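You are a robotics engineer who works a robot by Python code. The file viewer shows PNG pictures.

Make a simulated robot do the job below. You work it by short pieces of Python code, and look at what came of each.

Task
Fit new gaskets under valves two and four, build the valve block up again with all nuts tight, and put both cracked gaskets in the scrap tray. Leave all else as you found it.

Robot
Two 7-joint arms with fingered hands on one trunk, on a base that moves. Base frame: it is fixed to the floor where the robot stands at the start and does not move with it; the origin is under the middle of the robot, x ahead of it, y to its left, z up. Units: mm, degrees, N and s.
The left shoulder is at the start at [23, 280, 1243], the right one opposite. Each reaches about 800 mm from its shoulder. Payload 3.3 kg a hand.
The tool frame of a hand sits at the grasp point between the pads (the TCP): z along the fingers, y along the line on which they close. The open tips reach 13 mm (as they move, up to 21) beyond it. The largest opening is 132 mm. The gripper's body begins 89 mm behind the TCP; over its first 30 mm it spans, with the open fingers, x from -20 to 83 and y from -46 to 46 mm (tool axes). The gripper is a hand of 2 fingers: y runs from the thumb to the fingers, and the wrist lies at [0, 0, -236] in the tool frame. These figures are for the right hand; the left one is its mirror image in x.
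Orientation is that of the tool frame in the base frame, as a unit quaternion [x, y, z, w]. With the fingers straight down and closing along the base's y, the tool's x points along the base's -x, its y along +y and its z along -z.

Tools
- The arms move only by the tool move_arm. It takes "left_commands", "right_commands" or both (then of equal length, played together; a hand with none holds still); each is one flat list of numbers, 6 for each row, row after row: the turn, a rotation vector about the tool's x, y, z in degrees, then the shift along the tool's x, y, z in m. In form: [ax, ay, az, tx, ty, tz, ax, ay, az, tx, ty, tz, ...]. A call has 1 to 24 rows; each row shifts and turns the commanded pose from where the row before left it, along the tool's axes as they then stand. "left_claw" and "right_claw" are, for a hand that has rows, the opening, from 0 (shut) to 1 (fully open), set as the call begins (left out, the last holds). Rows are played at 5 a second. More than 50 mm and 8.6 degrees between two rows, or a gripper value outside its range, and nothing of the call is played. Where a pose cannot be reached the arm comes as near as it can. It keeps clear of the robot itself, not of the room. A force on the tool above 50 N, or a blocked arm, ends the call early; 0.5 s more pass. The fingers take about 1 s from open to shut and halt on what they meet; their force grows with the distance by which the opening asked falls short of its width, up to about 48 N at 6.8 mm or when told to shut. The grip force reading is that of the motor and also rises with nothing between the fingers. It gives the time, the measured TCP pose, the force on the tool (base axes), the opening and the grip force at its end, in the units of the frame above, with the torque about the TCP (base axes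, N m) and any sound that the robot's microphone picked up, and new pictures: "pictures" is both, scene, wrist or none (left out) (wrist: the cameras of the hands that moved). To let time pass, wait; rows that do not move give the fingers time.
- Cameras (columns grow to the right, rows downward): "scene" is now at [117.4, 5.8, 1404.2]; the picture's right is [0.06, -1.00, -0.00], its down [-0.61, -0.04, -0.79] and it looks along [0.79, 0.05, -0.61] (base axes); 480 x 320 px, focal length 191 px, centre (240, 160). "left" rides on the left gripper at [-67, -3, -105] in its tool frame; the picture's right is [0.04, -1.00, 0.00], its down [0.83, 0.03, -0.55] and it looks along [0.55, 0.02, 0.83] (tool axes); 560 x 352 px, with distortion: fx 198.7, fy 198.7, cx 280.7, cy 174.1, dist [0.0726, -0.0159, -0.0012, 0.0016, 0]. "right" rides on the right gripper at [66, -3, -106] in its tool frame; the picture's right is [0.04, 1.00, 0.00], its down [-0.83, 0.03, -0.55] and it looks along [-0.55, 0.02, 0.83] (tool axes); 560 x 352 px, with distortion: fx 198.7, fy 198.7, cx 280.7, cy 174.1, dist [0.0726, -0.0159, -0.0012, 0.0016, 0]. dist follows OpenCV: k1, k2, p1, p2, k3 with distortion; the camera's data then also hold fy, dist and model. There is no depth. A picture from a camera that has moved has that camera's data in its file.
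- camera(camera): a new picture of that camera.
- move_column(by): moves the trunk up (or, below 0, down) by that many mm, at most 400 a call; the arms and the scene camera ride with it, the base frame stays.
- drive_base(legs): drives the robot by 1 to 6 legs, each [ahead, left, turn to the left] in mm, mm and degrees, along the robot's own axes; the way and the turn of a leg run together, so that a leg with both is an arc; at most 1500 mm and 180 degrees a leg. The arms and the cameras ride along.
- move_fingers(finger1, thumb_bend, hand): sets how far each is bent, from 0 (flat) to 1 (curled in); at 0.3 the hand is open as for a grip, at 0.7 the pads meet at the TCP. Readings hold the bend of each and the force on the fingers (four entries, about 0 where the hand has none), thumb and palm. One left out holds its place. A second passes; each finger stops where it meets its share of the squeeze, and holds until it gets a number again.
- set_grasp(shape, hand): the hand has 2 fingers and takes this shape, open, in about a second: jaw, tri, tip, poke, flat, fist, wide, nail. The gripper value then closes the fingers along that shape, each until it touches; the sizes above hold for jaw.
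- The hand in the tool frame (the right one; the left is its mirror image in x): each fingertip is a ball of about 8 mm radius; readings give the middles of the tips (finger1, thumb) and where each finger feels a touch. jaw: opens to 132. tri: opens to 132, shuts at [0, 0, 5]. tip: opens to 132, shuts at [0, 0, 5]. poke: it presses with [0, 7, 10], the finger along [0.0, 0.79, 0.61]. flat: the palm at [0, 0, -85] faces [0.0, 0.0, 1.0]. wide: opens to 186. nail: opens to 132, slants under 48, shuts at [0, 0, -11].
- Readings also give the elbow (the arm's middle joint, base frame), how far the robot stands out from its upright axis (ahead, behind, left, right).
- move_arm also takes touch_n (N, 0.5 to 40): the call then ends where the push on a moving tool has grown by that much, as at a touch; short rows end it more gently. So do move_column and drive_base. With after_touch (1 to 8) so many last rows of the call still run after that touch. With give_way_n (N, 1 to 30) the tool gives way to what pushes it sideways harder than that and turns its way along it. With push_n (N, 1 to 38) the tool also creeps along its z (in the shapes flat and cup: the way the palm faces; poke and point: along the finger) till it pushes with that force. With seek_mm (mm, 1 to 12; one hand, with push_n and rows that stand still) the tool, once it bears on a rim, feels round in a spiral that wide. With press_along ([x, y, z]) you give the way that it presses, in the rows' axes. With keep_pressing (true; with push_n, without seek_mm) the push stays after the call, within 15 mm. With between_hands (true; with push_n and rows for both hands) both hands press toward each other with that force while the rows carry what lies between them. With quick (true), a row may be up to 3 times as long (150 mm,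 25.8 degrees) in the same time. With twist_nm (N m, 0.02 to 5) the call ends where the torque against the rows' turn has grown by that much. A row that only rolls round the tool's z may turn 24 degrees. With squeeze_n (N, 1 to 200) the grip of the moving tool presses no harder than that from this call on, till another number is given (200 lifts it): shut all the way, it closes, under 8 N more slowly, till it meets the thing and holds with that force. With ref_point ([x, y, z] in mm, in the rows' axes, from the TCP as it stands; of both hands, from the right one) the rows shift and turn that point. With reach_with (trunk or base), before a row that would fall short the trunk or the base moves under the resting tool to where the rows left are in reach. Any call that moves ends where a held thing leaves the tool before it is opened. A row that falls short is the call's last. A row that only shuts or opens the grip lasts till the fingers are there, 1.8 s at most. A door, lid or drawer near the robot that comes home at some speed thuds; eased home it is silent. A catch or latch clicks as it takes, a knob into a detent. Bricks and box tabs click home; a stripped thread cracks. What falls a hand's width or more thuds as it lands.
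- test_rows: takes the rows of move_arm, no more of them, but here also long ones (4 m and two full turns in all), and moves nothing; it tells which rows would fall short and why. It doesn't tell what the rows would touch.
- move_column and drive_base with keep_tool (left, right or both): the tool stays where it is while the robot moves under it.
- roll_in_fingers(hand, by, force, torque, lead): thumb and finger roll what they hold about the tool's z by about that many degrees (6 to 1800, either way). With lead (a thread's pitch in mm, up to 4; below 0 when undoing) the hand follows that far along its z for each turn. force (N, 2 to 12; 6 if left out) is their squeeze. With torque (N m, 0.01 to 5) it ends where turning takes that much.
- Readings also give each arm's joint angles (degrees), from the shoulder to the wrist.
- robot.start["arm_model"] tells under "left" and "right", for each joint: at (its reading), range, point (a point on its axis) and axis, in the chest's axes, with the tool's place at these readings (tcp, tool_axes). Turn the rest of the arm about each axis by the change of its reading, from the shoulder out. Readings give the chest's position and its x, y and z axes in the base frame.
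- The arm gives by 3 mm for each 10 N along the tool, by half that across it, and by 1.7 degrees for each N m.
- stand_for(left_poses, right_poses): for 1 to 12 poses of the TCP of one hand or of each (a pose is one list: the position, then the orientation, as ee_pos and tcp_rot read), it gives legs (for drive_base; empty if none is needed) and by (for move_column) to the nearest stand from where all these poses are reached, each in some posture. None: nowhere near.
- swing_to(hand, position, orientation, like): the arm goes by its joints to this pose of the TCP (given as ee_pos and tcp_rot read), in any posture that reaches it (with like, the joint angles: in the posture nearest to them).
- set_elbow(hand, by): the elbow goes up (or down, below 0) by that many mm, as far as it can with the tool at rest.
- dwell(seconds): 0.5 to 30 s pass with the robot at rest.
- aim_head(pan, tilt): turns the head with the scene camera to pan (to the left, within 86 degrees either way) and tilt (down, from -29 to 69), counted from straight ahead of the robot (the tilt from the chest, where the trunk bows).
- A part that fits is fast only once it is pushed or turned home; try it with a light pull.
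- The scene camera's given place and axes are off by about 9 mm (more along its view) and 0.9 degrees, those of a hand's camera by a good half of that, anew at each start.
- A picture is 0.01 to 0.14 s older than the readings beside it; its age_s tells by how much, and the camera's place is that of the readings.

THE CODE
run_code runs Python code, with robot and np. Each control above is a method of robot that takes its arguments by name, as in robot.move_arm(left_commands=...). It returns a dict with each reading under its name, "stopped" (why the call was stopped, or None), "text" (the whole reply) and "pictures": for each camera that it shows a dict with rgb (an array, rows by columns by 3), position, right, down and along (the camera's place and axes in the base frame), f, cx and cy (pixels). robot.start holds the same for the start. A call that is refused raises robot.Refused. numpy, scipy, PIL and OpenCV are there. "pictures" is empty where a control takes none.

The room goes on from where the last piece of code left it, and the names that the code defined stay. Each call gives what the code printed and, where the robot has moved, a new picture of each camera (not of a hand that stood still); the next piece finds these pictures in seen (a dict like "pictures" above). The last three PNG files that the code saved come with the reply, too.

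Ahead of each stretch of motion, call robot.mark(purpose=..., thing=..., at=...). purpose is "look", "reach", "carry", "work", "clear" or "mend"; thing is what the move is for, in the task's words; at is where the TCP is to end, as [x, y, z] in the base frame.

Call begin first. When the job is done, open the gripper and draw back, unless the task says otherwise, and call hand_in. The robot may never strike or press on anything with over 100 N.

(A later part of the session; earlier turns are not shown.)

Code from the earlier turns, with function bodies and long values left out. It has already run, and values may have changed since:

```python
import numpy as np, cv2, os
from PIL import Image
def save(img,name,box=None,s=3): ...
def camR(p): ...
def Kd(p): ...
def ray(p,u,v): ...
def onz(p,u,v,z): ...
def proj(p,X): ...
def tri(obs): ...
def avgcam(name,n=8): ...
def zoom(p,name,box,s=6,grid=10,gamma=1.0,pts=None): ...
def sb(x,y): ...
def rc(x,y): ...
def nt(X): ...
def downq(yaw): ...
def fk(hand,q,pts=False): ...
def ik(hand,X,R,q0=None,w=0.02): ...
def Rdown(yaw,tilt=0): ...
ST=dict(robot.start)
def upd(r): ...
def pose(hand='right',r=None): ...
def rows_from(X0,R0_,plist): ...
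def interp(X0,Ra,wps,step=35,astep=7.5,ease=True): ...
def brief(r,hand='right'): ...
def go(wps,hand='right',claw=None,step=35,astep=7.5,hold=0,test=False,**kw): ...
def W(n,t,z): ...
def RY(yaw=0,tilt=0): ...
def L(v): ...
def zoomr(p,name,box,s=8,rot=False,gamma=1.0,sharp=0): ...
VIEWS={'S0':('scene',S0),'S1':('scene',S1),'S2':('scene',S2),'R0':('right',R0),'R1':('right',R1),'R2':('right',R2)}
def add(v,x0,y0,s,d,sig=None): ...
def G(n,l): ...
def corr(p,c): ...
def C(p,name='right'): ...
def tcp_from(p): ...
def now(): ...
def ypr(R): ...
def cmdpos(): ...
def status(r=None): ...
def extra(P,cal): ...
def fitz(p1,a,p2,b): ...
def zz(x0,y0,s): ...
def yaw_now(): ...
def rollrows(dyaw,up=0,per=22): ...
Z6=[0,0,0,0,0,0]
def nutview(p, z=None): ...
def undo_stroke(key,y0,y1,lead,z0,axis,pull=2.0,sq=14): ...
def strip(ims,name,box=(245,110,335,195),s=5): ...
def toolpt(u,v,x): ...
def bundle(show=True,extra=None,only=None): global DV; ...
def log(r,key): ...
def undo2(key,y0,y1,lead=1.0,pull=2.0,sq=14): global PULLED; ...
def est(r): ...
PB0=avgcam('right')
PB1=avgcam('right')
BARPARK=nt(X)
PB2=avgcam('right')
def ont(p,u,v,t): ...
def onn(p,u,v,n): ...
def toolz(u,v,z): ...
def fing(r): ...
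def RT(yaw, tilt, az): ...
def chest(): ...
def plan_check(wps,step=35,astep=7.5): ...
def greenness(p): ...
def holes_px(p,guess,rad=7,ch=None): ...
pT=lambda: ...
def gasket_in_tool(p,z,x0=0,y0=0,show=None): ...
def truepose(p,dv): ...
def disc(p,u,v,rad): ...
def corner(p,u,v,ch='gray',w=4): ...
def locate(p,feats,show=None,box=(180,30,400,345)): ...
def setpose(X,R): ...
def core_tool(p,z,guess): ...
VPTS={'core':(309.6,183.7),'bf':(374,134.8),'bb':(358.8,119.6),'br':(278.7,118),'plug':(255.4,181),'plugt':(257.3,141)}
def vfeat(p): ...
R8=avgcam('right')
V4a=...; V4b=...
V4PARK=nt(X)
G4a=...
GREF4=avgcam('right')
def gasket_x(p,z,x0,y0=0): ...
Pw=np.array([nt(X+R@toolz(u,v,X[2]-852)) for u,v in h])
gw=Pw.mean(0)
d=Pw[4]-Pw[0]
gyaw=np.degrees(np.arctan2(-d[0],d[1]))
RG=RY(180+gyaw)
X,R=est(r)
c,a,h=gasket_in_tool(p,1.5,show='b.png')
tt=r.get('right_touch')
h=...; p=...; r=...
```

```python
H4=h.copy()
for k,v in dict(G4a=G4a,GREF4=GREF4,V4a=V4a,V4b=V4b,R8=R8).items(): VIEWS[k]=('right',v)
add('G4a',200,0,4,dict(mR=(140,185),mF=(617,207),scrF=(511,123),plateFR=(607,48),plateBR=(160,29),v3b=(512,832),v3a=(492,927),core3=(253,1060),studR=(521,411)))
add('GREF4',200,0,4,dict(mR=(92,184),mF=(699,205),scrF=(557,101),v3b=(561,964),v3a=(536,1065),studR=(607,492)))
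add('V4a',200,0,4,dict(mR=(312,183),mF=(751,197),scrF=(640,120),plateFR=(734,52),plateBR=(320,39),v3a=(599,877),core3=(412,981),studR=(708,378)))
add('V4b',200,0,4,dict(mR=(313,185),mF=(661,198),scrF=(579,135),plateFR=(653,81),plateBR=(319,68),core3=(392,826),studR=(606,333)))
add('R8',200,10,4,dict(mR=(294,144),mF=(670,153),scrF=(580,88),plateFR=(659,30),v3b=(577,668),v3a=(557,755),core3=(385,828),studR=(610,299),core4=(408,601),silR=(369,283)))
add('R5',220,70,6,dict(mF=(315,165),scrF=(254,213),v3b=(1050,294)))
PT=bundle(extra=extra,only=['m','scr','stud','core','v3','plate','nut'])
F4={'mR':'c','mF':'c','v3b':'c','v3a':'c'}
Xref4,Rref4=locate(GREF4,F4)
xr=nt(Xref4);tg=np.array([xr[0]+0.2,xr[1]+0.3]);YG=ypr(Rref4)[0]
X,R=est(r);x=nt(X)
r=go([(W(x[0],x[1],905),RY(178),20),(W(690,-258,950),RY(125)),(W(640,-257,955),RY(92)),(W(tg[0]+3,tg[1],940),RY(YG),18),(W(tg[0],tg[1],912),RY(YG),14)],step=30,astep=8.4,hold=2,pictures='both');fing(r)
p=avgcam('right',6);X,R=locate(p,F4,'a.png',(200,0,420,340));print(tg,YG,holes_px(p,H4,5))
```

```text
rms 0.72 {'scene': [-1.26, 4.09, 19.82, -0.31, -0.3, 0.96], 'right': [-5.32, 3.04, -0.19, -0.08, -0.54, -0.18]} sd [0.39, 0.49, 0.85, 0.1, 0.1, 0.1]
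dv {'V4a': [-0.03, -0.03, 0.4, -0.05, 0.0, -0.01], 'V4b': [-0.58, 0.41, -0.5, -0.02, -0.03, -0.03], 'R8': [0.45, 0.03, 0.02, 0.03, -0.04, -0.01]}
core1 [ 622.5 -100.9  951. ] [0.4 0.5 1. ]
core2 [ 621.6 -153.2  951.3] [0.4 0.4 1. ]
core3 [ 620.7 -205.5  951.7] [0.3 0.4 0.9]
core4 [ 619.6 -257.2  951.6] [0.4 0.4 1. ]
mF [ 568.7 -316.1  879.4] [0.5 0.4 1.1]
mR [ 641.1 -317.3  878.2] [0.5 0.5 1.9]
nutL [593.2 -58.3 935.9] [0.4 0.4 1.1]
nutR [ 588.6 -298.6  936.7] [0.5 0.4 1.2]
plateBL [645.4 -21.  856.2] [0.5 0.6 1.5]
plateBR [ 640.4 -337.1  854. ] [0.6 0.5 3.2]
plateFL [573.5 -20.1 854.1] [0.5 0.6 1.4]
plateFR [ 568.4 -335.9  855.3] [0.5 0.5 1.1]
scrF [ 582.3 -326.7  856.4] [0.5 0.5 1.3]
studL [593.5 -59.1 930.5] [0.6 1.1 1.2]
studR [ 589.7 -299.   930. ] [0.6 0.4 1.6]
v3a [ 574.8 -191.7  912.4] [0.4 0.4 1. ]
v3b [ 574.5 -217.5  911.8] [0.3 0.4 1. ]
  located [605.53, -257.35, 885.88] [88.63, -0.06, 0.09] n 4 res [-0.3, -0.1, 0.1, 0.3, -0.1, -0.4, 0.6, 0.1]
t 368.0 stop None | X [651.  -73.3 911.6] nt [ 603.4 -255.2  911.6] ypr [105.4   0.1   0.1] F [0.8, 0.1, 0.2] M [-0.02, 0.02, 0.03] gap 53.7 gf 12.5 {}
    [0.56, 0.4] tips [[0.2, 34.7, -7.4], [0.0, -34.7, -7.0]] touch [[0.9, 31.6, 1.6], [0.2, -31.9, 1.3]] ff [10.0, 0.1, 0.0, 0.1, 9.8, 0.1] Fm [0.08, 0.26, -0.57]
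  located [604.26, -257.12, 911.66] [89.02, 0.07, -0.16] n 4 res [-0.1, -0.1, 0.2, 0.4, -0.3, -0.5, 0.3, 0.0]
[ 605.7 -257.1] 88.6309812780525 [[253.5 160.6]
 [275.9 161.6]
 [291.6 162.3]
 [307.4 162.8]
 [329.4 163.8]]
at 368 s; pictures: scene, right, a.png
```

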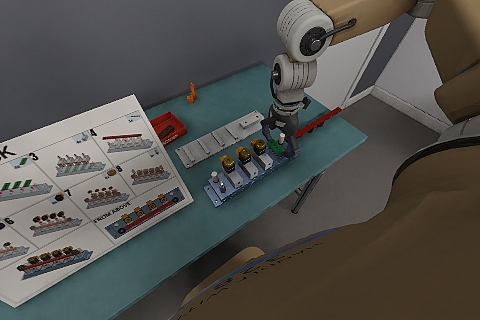

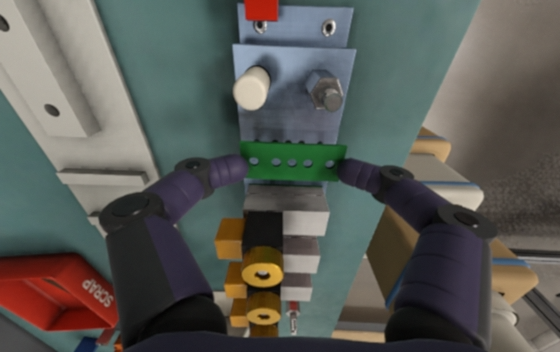

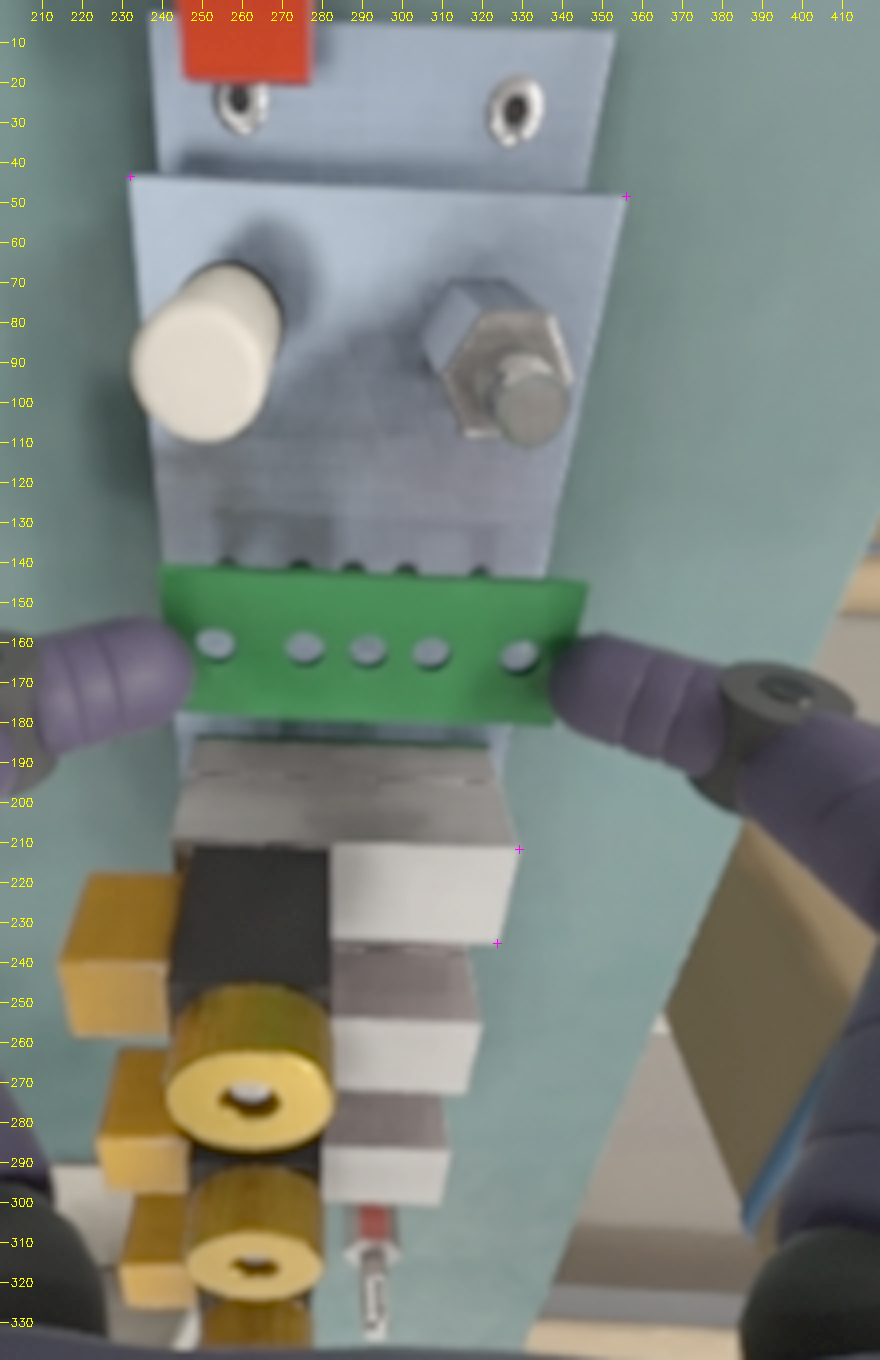

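```python
setpose(X,R)
r=go([(W(*tg,902),RY(YG+.2),6),(W(*tg,893.5),RY(YG+.2),4)],hold=2,touch_n=2.5)
p=avgcam('right',6);X,R=locate(p,F4);setpose(X,R);zoom(p,'a.png',(200,100,380,220),7,gamma=.6)
err=nt(X)[:2]-tg;print(err)
if np.linalg.norm(err)<0.9 and not r['stopped']:
    r=go([(W(*tg,891.5),RY(YG+.2),1.5),(W(*tg,878),RY(YG+.2),1.5)],touch_n=3,pictures='wrist');fing(r)
    p=avgcam('right',6);X,R=locate(p,F4);zoom(p,'b.png',(200,100,380,220),7,gamma=.6)
```

```text
t 369.7 stop None | X [653.3 -73.6 893.1] nt [ 605.5 -256.1  893.1] ypr [105.    0.1  -0.1] F [0.1, 0.0, 0.5] M [0.0, -0.01, 0.01] gap 53.7 gf 12.3 {}
  located [606.0, -256.99, 893.28] [88.48, -0.03, -0.01] n 4 res [-0.2, -0.1, 0.1, 0.4, -0.2, -0.7, 0.4, 0.2]
[0.3 0.1]
t 372.3 stop stopped in row 10 (right hand): the force on the tool changed by as much as was asked; the commanded pose now lies on the row's line, as far along as the tool got | X [653.8 -74.3 882.6] nt [ 605.8 -256.9  882.6] ypr [105.6   0.1   0.1] F [0.1, -1.4, 1.9] M [-0.01, 0.0, 0.0] gap 53.7 gf 11.6 {}
    [0.56, 0.4] tips [[0.2, 34.7, -7.4], [0.0, -34.7, -7.0]] touch [[1.2, 32.1, -0.3], [-0.5, -32.6, 1.6]] ff [10.9, 0.0, 0.0, 0.0, 10.4, 0.0] Fm None
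  located [606.19, -256.92, 882.75] [88.99, -0.03, -0.01] n 4 res [-0.3, -0.1, 0.3, 0.5, -0.3, -0.7, 0.4, 0.1]
at 372 s; pictures: scene, right, a.png, b.png
```

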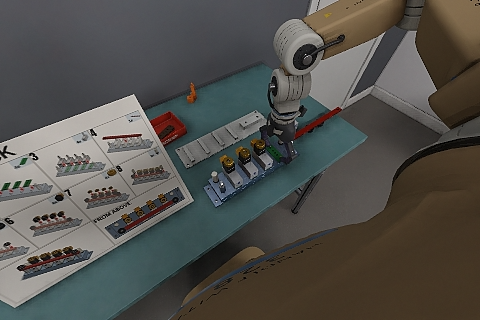

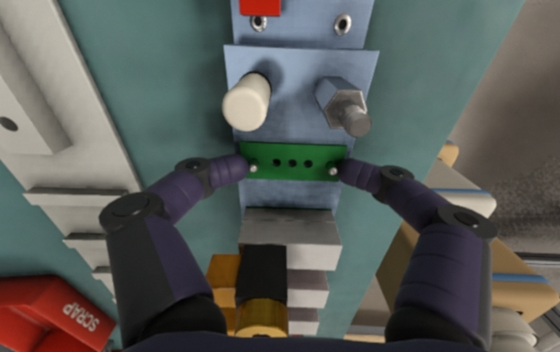

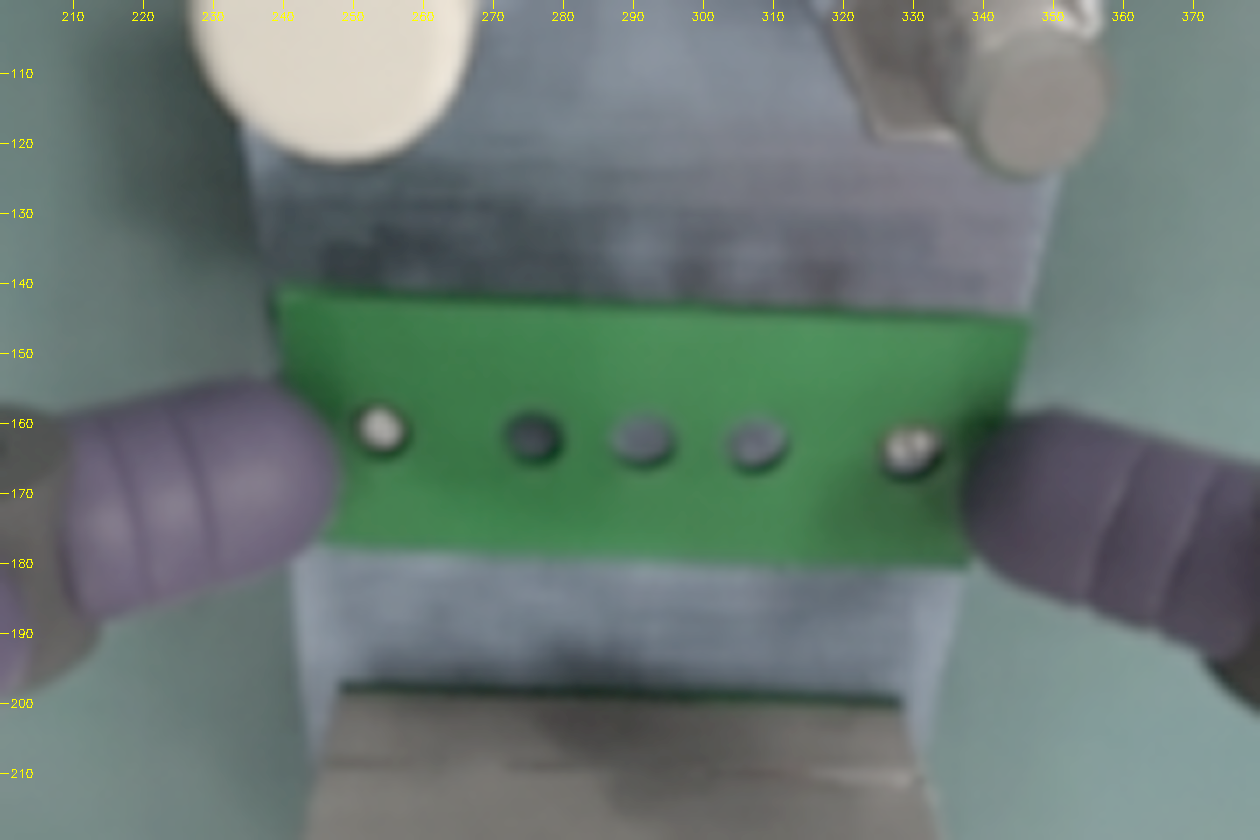

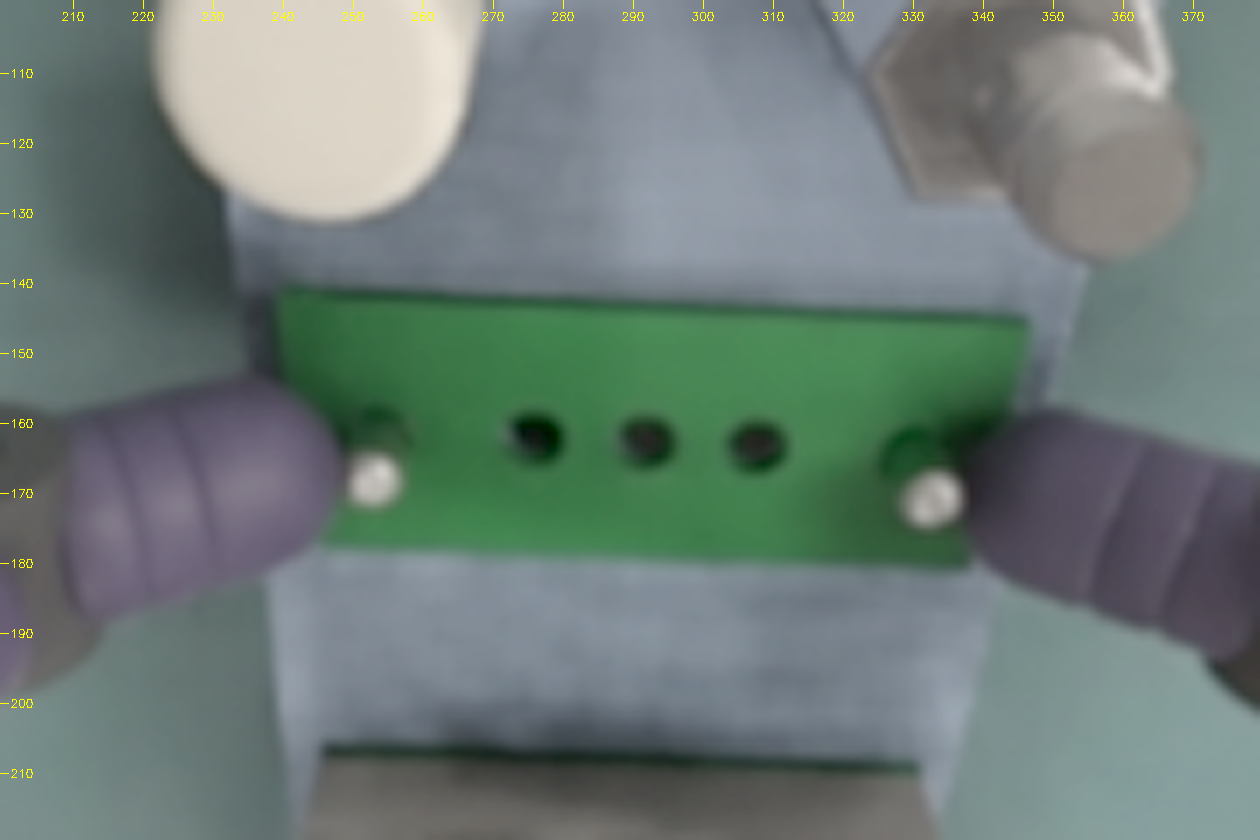

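```python
robot.mark(purpose='clear',thing='new gasket of valve four',at=L(W(*tg,950)))
r=upd(robot.move_arm(right_commands=[0,0,0,0,0,-.002]+Z6*2,right_claw=59/132));brief(r);fing(r)
est(r)
r=go([(W(*tg,895),RY(88.8),6),(W(*tg,950),RY(88.8),20)])
G4n=avgcam('right');zoom(G4n,'a.png',(220,80,370,200),8,gamma=.6)
v=V4PARK
robot.mark(purpose='reach',thing='valve four',at=L(W(v[0],v[1],898)))
r=upd(robot.set_grasp(shape='tip',hand='right'));est(r)
r=go([(W(625,-275,975),RY(89),25),(W(700,-375,965),RY(88.8)),(W(v[0]-.5,v[1],945),RY(88.8),25),(W(v[0]-.5,v[1],923),RY(88.8),11)],step=32,hold=2,claw=60/132,pictures='both')
X,R=est(r);p=avgcam('right',4)
cref4,_=core_tool(V4a,-20.6,(0,10.5));c,uv=core_tool(p,X[2]-(898.1+20.6),(0,10));print(cref4,c)
zoom(p,'b.png',(200,80,400,230),5,gamma=.6,pts=[uv])
```

```text
t 373.3 stop None | X [654.3 -74.8 885.2] nt [ 606.1 -257.6  885.2] ypr [105.6   0.1   0.1] F [0.3, -0.9, 2.8] M [0.02, 0.0, 0.02] gap 57.6 gf 0.0 {}
    [0.54, 0.4] tips [[-0.5, 36.6, -4.2], [-0.2, -36.0, -5.0]] touch [[0.1, 33.9, 5.3], [-0.6, -34.5, 5.2]] ff [1.6, 0.0, 0.0, 0.1, 1.7, 0.1] Fm [0.02, -0.23, 2.06]
t 374.8 stop None | X [654.7 -73.  947. ] nt [ 607.  -255.9  947. ] ypr [105.6   0.    0. ] F [-0.2, 0.8, -0.1] M [0.01, 0.01, -0.01] gap 60.0 gf 0.1 {}
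t 378.5 stop None | X [ 796.6 -181.4  922.3] nt [ 712.3 -400.2  922.3] ypr [105.2  -0.3   0. ] F [0.3, 0.2, -1.2] M [0.0, -0.03, -0.02] gap 59.9 gf 0.1 {}
[  0.4  10.5 -20.6] [-1.1  9.   4.2]
at 378 s; pictures: scene, right, a.png, b.png
```

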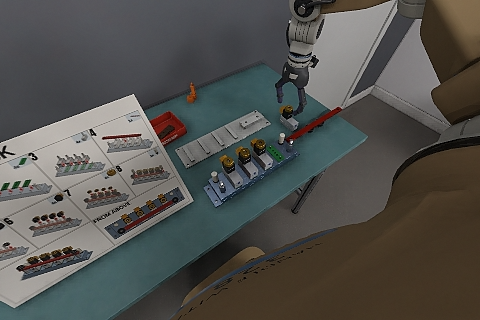

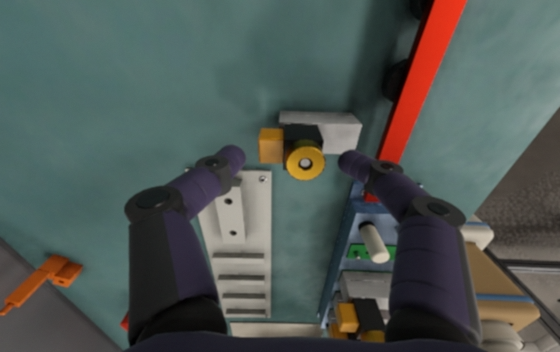

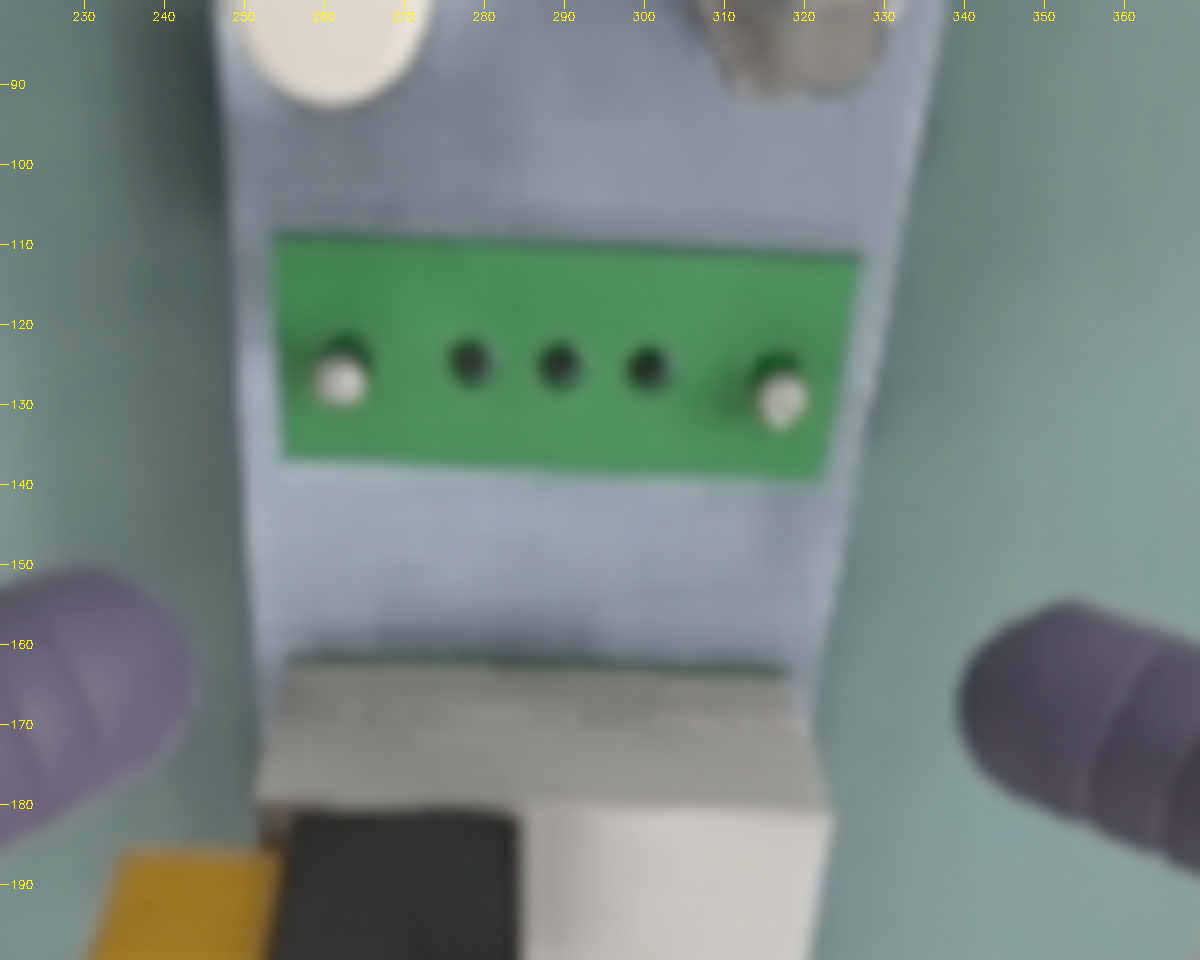

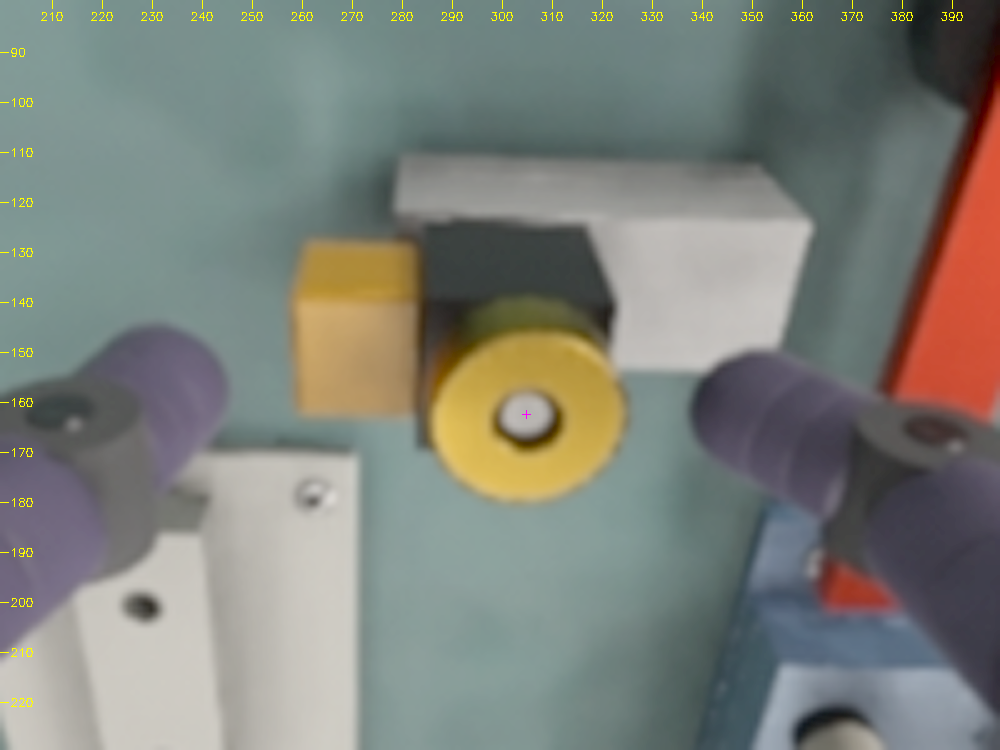

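```python
d=R@np.array([c[0]-0.1,c[1]-10.0,0]);tgt=X+d;tgt[2]=897.8
r=go([(tgt+[0,0,12],RY(88.9),14),(tgt,RY(88.9),6)],hold=1,touch_n=4)
r=upd(robot.move_arm(right_commands=Z6,right_claw=0.0,squeeze_n=22));brief(r);fing(r)
F4v={'mR':'c','mF':'c','plateFR':'c','v3a':'c','core3':3.0}
Xv,Rv=locate(V4a,F4v);xv=nt(Xv)
X,R=est(r)
robot.mark(purpose='carry',thing='valve four',at=L(Xv))
r=go([(X+[0,0,20],R,10),(W(705,-385,985),RY(89),30),(W(650,-275,1000),Rv),(W(xv[0]+2,xv[1],980),Rv,18),(W(xv[0],xv[1],950),Rv,14)],step=32,hold=2,pictures='both')
p=avgcam('right',6);X,R=locate(p,F4v,'a.png',(200,0,420,340))
VPTS.update(core=(312,183.3),bf=(376.6,135.5),bb=(361,120.4),br=(281,118),plug=(258.3,181),plugt=(259.5,140))
for k in (V4a,V4b,p): print(vfeat(k))
Image.fromarray(np.vstack([cv2.resize(k['rgb'][105:215,240:390],None,fx=6,fy=6,interpolation=cv2.INTER_CUBIC) for k in (V4a,p)])).save('b.png')
```

```text
t 379.8 stop None | X [ 796.7 -179.9  897.9] nt [ 712.8 -398.8  897.9] ypr [105.5  -0.    0.2] F [-0.5, 0.6, 0.6] M [0.0, 0.02, 0.0] gap 60.0 gf 0.1 {}
t 381.4 stop None | X [ 796.9 -179.9  897.8] nt [ 713.  -398.8  897.8] ypr [105.5  -0.    0.2] F [0.2, -0.2, 0.6] M [-0.02, 0.0, 0.03] gap 39.0 gf 21.9 {}
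    [0.59, 0.58] tips [[-0.3, 27.1, 4.9], [0.2, -27.3, 4.1]] touch [[0.4, 21.6, 5.1], [-0.1, -22.1, 3.7]] ff [19.7, 0.1, 0.0, 0.0, 20.0, 0.1] Fm [0.21, 0.14, 0.24]
  located [630.42, -257.54, 931.64] [89.25, 0.11, 0.09] n 5 res [-0.3, -0.6, -0.1, 0.1, 0.0, 0.4, 0.5, -0.3, 0.1, 0.2]
t 384.7 stop None | X [676.9 -66.7 950.2] nt [ 630.1 -256.2  950.2] ypr [105.6   0.3   0. ] F [0.0, 0.4, -2.6] M [0.0, -0.02, -0.06] gap 39.3 gf 22.3 {}
  located [630.05, -256.62, 950.74] [88.98, 0.17, -0.2] n 5 res [-0.2, -0.4, -0.1, 0.1, -0.0, 0.2, 0.4, -0.2, 0.0, 0.2]
{'core': [312.1, 183.2], 'bf': [376.6, 135.5], 'bb': [361.0, 120.4], 'br': [281.0, 118.0], 'plug': [258.6, 180.6], 'plugt': [260.6, 139.7]}
{'core': [313.0, 183.2], 'bf': [376.7, 136.2], 'bb': [359.2, 120.4], 'br': [281.0, 118.0], 'plug': [258.9, 180.4], 'plugt': [260.6, 140.0]}
{'core': [312.9, 183.2], 'bf': [376.2, 135.1], 'bb': [361.0, 120.4], 'br': [281.6, 117.7], 'plug': [258.8, 181.0], 'plugt': [261.0, 139.6]}
at 385 s; pictures: scene, right, a.png, b.png
```

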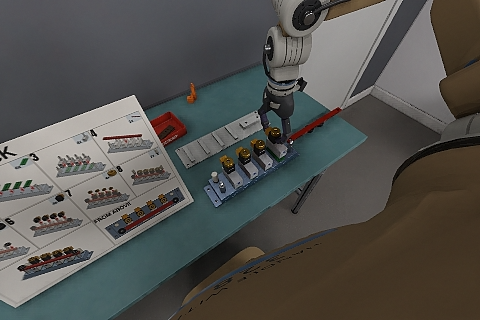

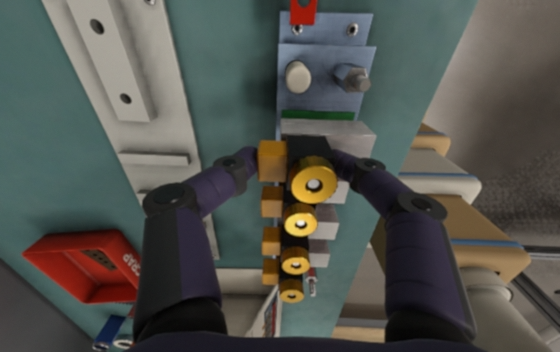

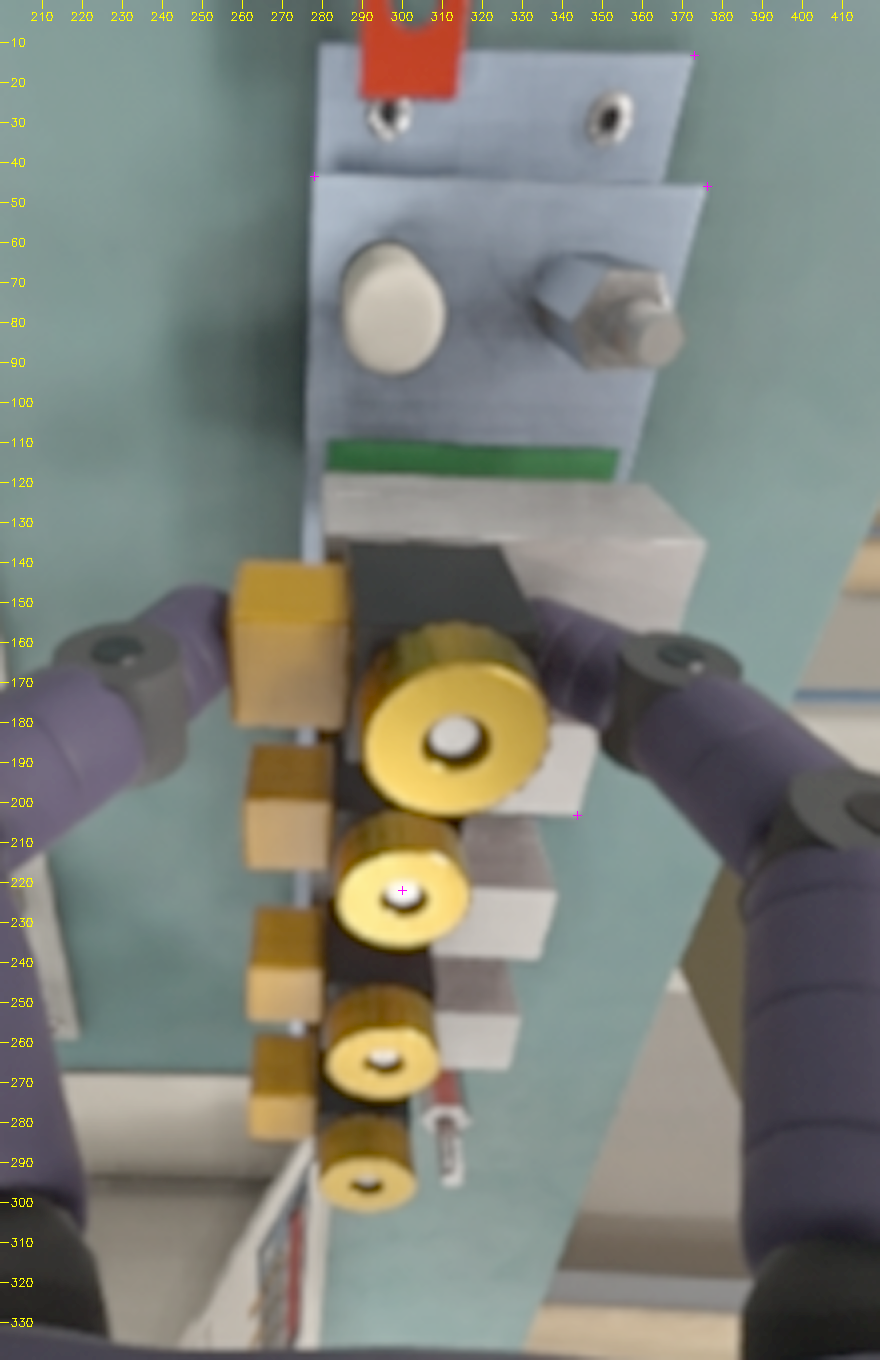

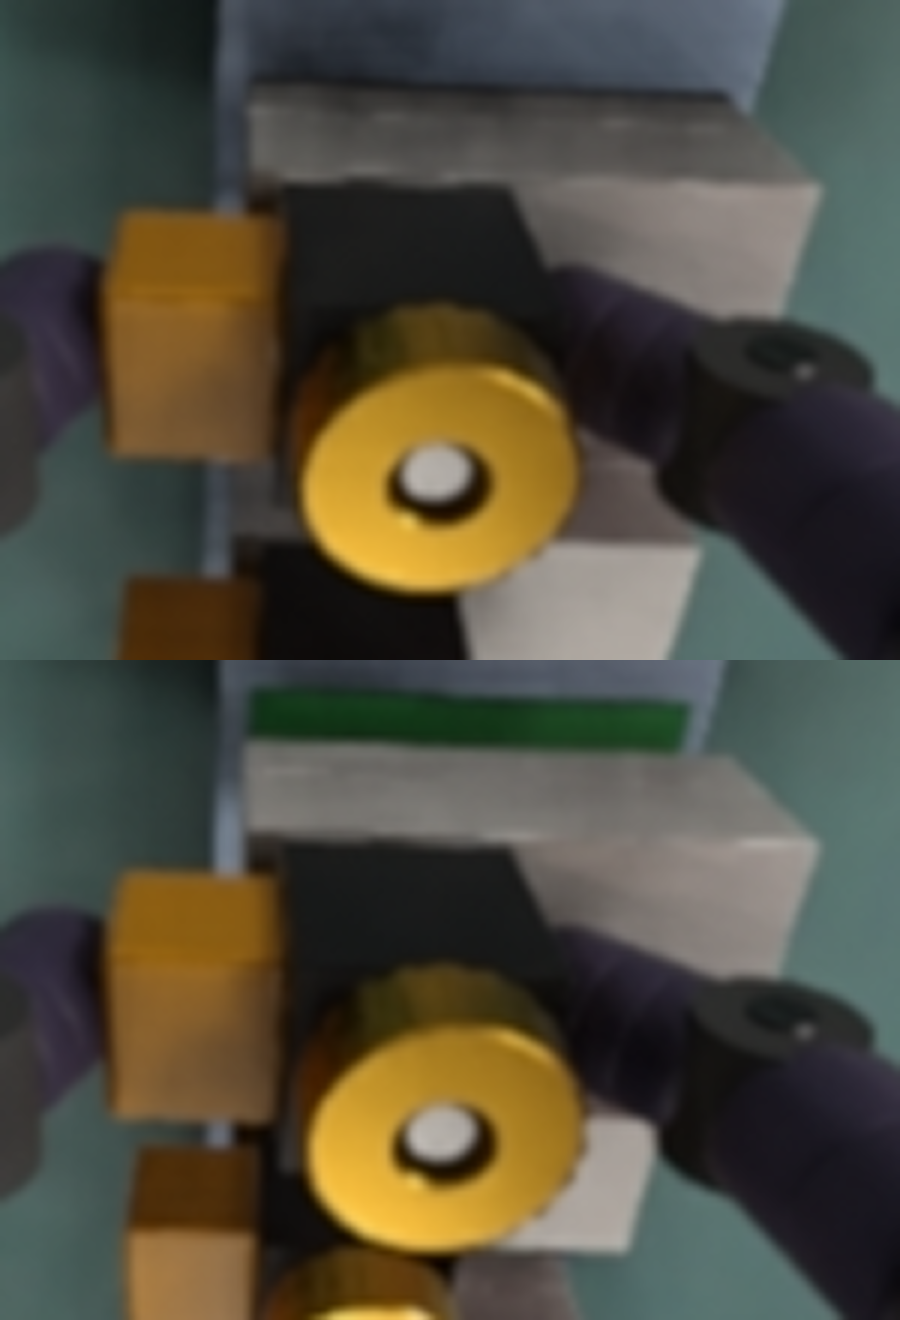

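```python
setpose(X,R);xv[0]-=0.2
r=go([(W(xv[0],xv[1],941.5),Rv,4)],hold=2,touch_n=3)
p=avgcam('right',6);X,R=locate(p,F4v);setpose(X,R)
if np.linalg.norm(nt(X)[:2]-xv[:2])<1.3 and not r['stopped']:
    r=go([(W(xv[0],xv[1],939.5),Rv,1.5),(W(xv[0],xv[1],927),Rv,1.5)],touch_n=4,pictures='wrist');fing(r)
    p=avgcam('right',6);X,R=locate(p,F4v,'a.png',(200,0,420,340));print(vfeat(p))
```

```text
t 385.9 stop None | X [677.9 -66.6 940.7] nt [ 631.1 -256.4  940.7] ypr [106.1   0.6   0.3] F [0.3, 0.0, -1.7] M [0.03, -0.05, 0.0] gap 39.3 gf 22.0 {}
  located [630.56, -256.76, 941.39] [89.55, 0.6, 0.16] n 5 res [-0.2, -0.4, -0.1, 0.0, 0.1, 0.4, 0.4, -0.2, 0.0, 0.2]
t 388.6 stop stopped in row 11 (right hand): the force on the tool changed by as much as was asked; the commanded pose now lies on the row's line, as far along as the tool got | X [677.4 -68.4 930.8] nt [ 630.1 -258.   930.8] ypr [105.6  -0.1   0.4] F [0.4, 0.4, -1.1] M [0.01, 0.01, -0.01] gap 38.9 gf 21.9 {}
    [0.59, 0.58] tips [[-0.3, 27.1, 4.9], [0.2, -27.3, 4.1]] touch [[-0.4, 23.0, 4.9], [-0.2, -21.0, 3.1]] ff [21.2, 0.0, 0.0, 0.0, 21.6, 0.1] Fm None
  located [630.01, -258.36, 931.27] [89.05, -0.18, 0.39] n 5 res [-0.5, -0.6, -0.1, 0.1, 0.1, 0.3, 0.3, -0.2, 0.1, 0.1]
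{'core': [312.5, 183.1], 'bf': [376.4, 135.6], 'bb': [361.0, 120.4], 'br': [280.9, 120.8], 'plug': [258.5, 180.9], 'plugt': [260.7, 139.8]}
at 389 s; pictures: scene, right, a.png
```

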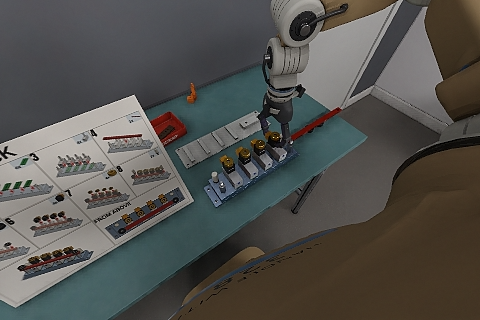

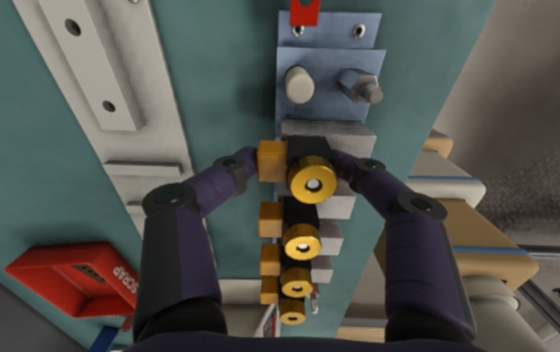

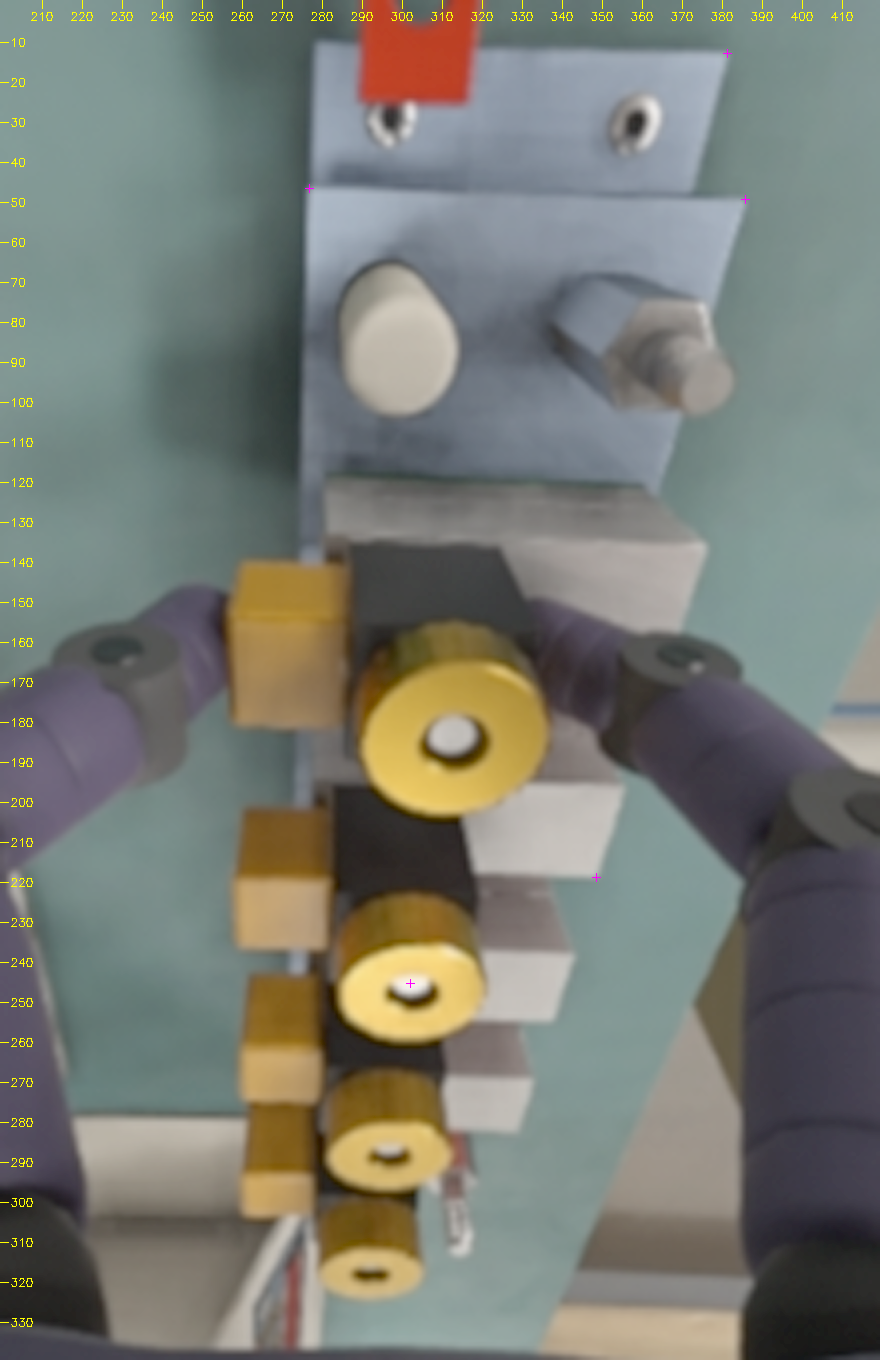

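```python
robot.mark(purpose='work',thing='valve four (press home)',at=L(W(xv[0],xv[1],931)))
r=upd(robot.move_arm(right_commands=Z6*4,push_n=6));brief(r)
robot.mark(purpose='clear',thing='valve four',at=L(W(xv[0],xv[1],972)))
r=upd(robot.move_arm(right_commands=[0,0,0,0,0,-.0015]+Z6,right_claw=60/132));est(r)
r=go([(W(xv[0],xv[1],972),RY(89),21)]);est(r)
b=BARPARK
robot.mark(purpose='reach',thing='clamp bar',at=L(W(b[0],b[1],876)))
r=go([(W(628,-300,980),RY(89.5)),(W(b[0],b[1]+25,950),RY(90)),(W(b[0],b[1],920),RY(90),25),(W(b[0],b[1],900),RY(90),10)],step=36,hold=2,claw=32/132,pictures='both')
X,R=est(r);PB4=avgcam('right')
def redness(p):
    f=p['rgb'].astype(float);return (f[...,0]-(f[...,1]+f[...,2])/2)/(f.sum(2)/3+10)
def bar_in_tool(p,z,rows=list(range(10,140,8))+list(range(190,236,6))):
    g=redness(p);pts=[]
    for v in rows:
        s=g[v,255:345];hi=np.percentile(s,92);m=s>hi*.5
        i=np.where(m)[0]
        if len(i)<8: continue
        a,b=i[0],i[-1]
        if a<3 or b>len(s)-4: continue
        la=np.mean(s[a-3:a-1]);lb=np.mean(s[b+2:b+4]);ha=np.mean(s[a+2:a+4]);hb=np.mean(s[b-3:b-1])
        ea=a+2-np.sum((s[a-2:a+2]-la)/(ha-la))-.5;eb=b-1+np.sum((s[b-1:b+3]-lb)/(hb-lb))-.5
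        A,B=toolz(255+ea,v,z),toolz(255+eb,v,z);pts.append([(A[0]+B[0])/2,(A[1]+B[1])/2,B[1]-A[1]])
    pts=np.array(pts);ok=np.abs(pts[:,2]-np.median(pts[:,2]))<.8;pts=pts[ok];k=np.polyfit(pts[:,0],pts[:,1],1)
    print('  bar y0 %.2f turn %.2f width %.2f (near %.2f far %.2f) n %d'%(k[1],np.degrees(k[0]),np.median(pts[:,2]),pts[:4,2].mean(),pts[-4:,2].mean(),len(pts)));return k[1],np.degrees(k[0])
def bar_hole(p,z,x=-120,y=0):
    u,v=proj(pT(),[x,y,z])[0];h=holes_px(p,[(u,v)],5,ch=p['rgb'][...,0].astype(float))[0];P=toolz(*h,z);print('  hole',h,P);return P,h
for k in (PB0,PB1,PB2): bar_in_tool(k,2)
bar_hole(PB1,2);bar_hole(PB2,2)
zt_=X[2]-874.5;bar_in_tool(PB4,zt_);P,h=bar_hole(PB4,zt_)
zoom(PB4,'a.png',(200,0,400,300),4,gamma=.6,pts=[h])
```

```text
t 389.6 stop None | X [677.3 -68.1 930.3] nt [ 630.1 -257.7  930.3] ypr [105.6  -0.1   0.4] F [0.6, 0.5, 4.3] M [-0.01, 0.03, -0.02] gap 38.9 gf 22.5 {}
t 391.4 stop None | X [675.7 -67.6 971.7] nt [ 628.7 -256.7  971.7] ypr [105.5   0.2   0. ] F [-0.3, -0.2, 0.3] M [0.01, 0.01, 0.0] gap 60.4 gf 0.1 {}
t 394.5 stop None | X [ 733.3 -268.   900.9] nt [ 627.  -465.2  900.9] ypr [106.6   0.   -0.2] F [0.5, -0.3, 0.2] M [0.04, 0.01, 0.0] gap 31.2 gf 0.2 {}
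  bar y0 -0.26 turn 0.08 width 17.30 (near 17.32 far 17.36) n 19
  bar y0 0.20 turn 0.02 width 17.02 (near 17.15 far 17.01) n 24
  bar y0 -0.22 turn 0.01 width 17.56 (near 17.23 far 17.84) n 20
  hole [283.2 270. ] [-119.2    0.3    2. ]
  hole [283.2 269.9] [-119.2    0.3    2. ]
  bar y0 2.01 turn -0.03 width 17.52 (near 17.43 far 17.90) n 20
  hole [285.2 249.1] [-120.6    2.6   25.8]
at 395 s; pictures: scene, right, a.png
```

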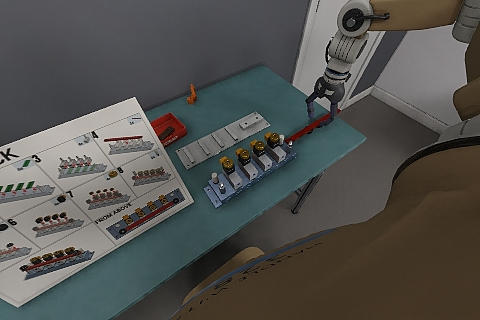

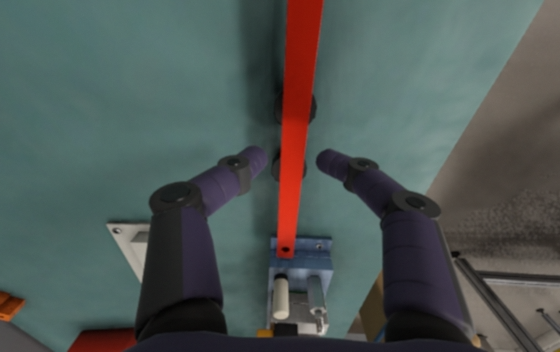

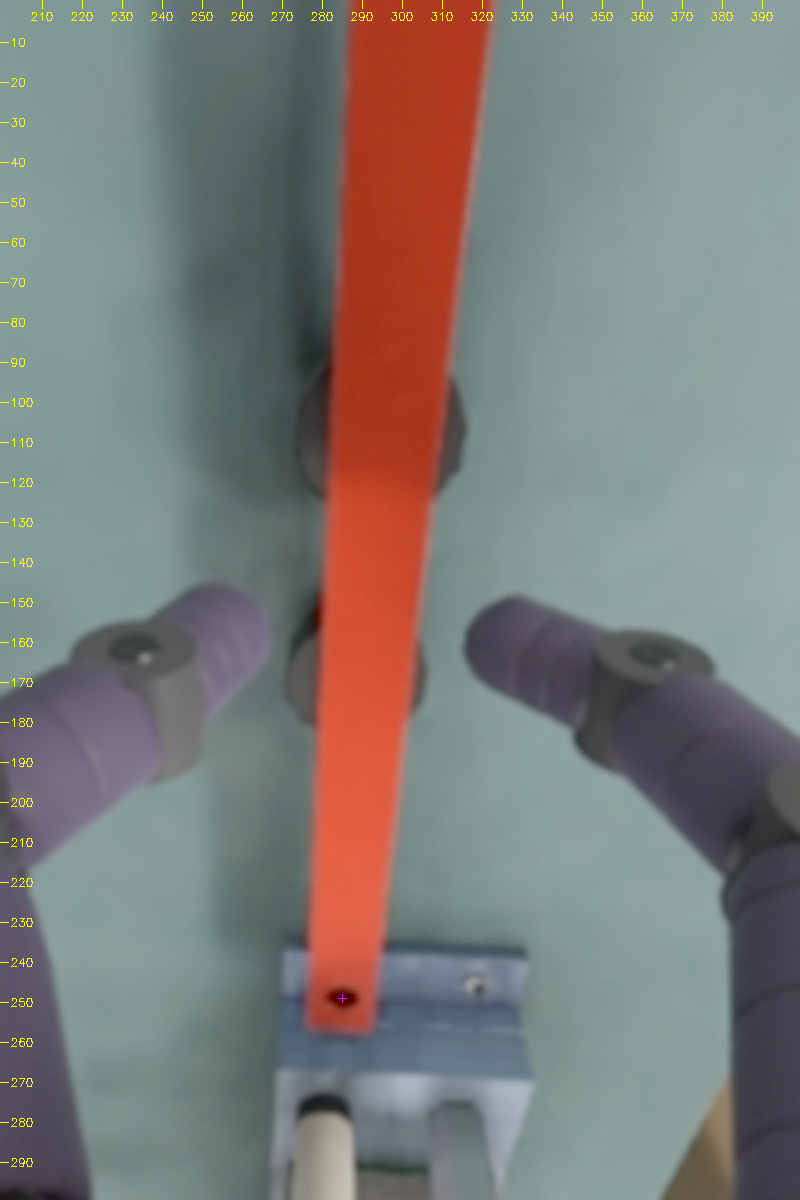

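```python
import inspect
print(ST.keys())
print(nt(X), ypr(R))
```

```text
dict_keys(['stopped', 'text', 't', 'left_ee_pos', 'left_tcp_rot', 'left_contact_force', 'left_moment', 'left_finger_gap', 'left_finger_force', 'left_shape', 'left_bend', 'left_finger forces', 'left_fingertips', 'left_joint angles', 'left_elbow', 'right_ee_pos', 'right_tcp_rot', 'right_contact_force', 'right_moment', 'right_finger_gap', 'right_finger_force', 'right_shape', 'right_bend', 'right_finger forces', 'right_fingertips', 'right_joint angles', 'right_elbow', 'trunk travel left (down, up)', 'robot x, y, heading', 'stands out', 'chest position', 'chest axes', 'head pan, tilt', 'pictures', 'arm_model', "left joints allow a turn about the tool's z of", "right joints allow a turn about the tool's z of", 'left_mean force', 'right_mean force', 'right_touch', 'fingers rolled', 'strokes', 'stopped in row 9 (right hand)', 'stopped in row 8 (right hand)', 'stopped in row 6 (right hand)', 'stopped in row 4 (right hand)', 'stopped in row 5 (right hand)', 'stopped in row 10 (right hand)', 'stopped in row 11 (right hand)'])
[ 627.1 -464.4  900.3] [90.1 -0.  -0.2]
at 395 s; pictures: none, as the robot has not moved
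```

```python
X,R=now();print(nt(X),ypr(R))
p=robot.camera(camera='right')['pictures']['right']
zb=X[2]-874.0
print('zb',zb)
for z in (zb-2,zb,zb+2):
    bar_in_tool(p,z);
    try: bar_hole(p,z)
    except Exception as e: print(e)
from PIL import Image
Image.fromarray(p['rgb']).resize((1120,704),Image.LANCZOS).save('/tmp/a.png')
print(ST['right_fingertips'],ST['right_finger_gap'])
```

```text
[ 627.1 -463.6  899.6] [90.1 -0.  -0.2]
zb 25.64272777748306
  bar y0 1.84 turn -0.01 width 17.22 (near 17.15 far 17.79) n 21
  hole [285.2 249.1] [-117.7    2.4   23.6]
  bar y0 2.00 turn -0.01 width 17.48 (near 17.41 far 18.06) n 21
  hole [285.2 249.1] [-120.5    2.6   25.6]
  bar y0 2.15 turn -0.01 width 17.75 (near 17.67 far 18.33) n 21
  hole [285.2 249.1] [-123.2    2.7   27.6]
[[0.4, 24.4, 5.5], [0.0, -23.6, 4.2]] 31.2
at 395 s; pictures: a.png
```

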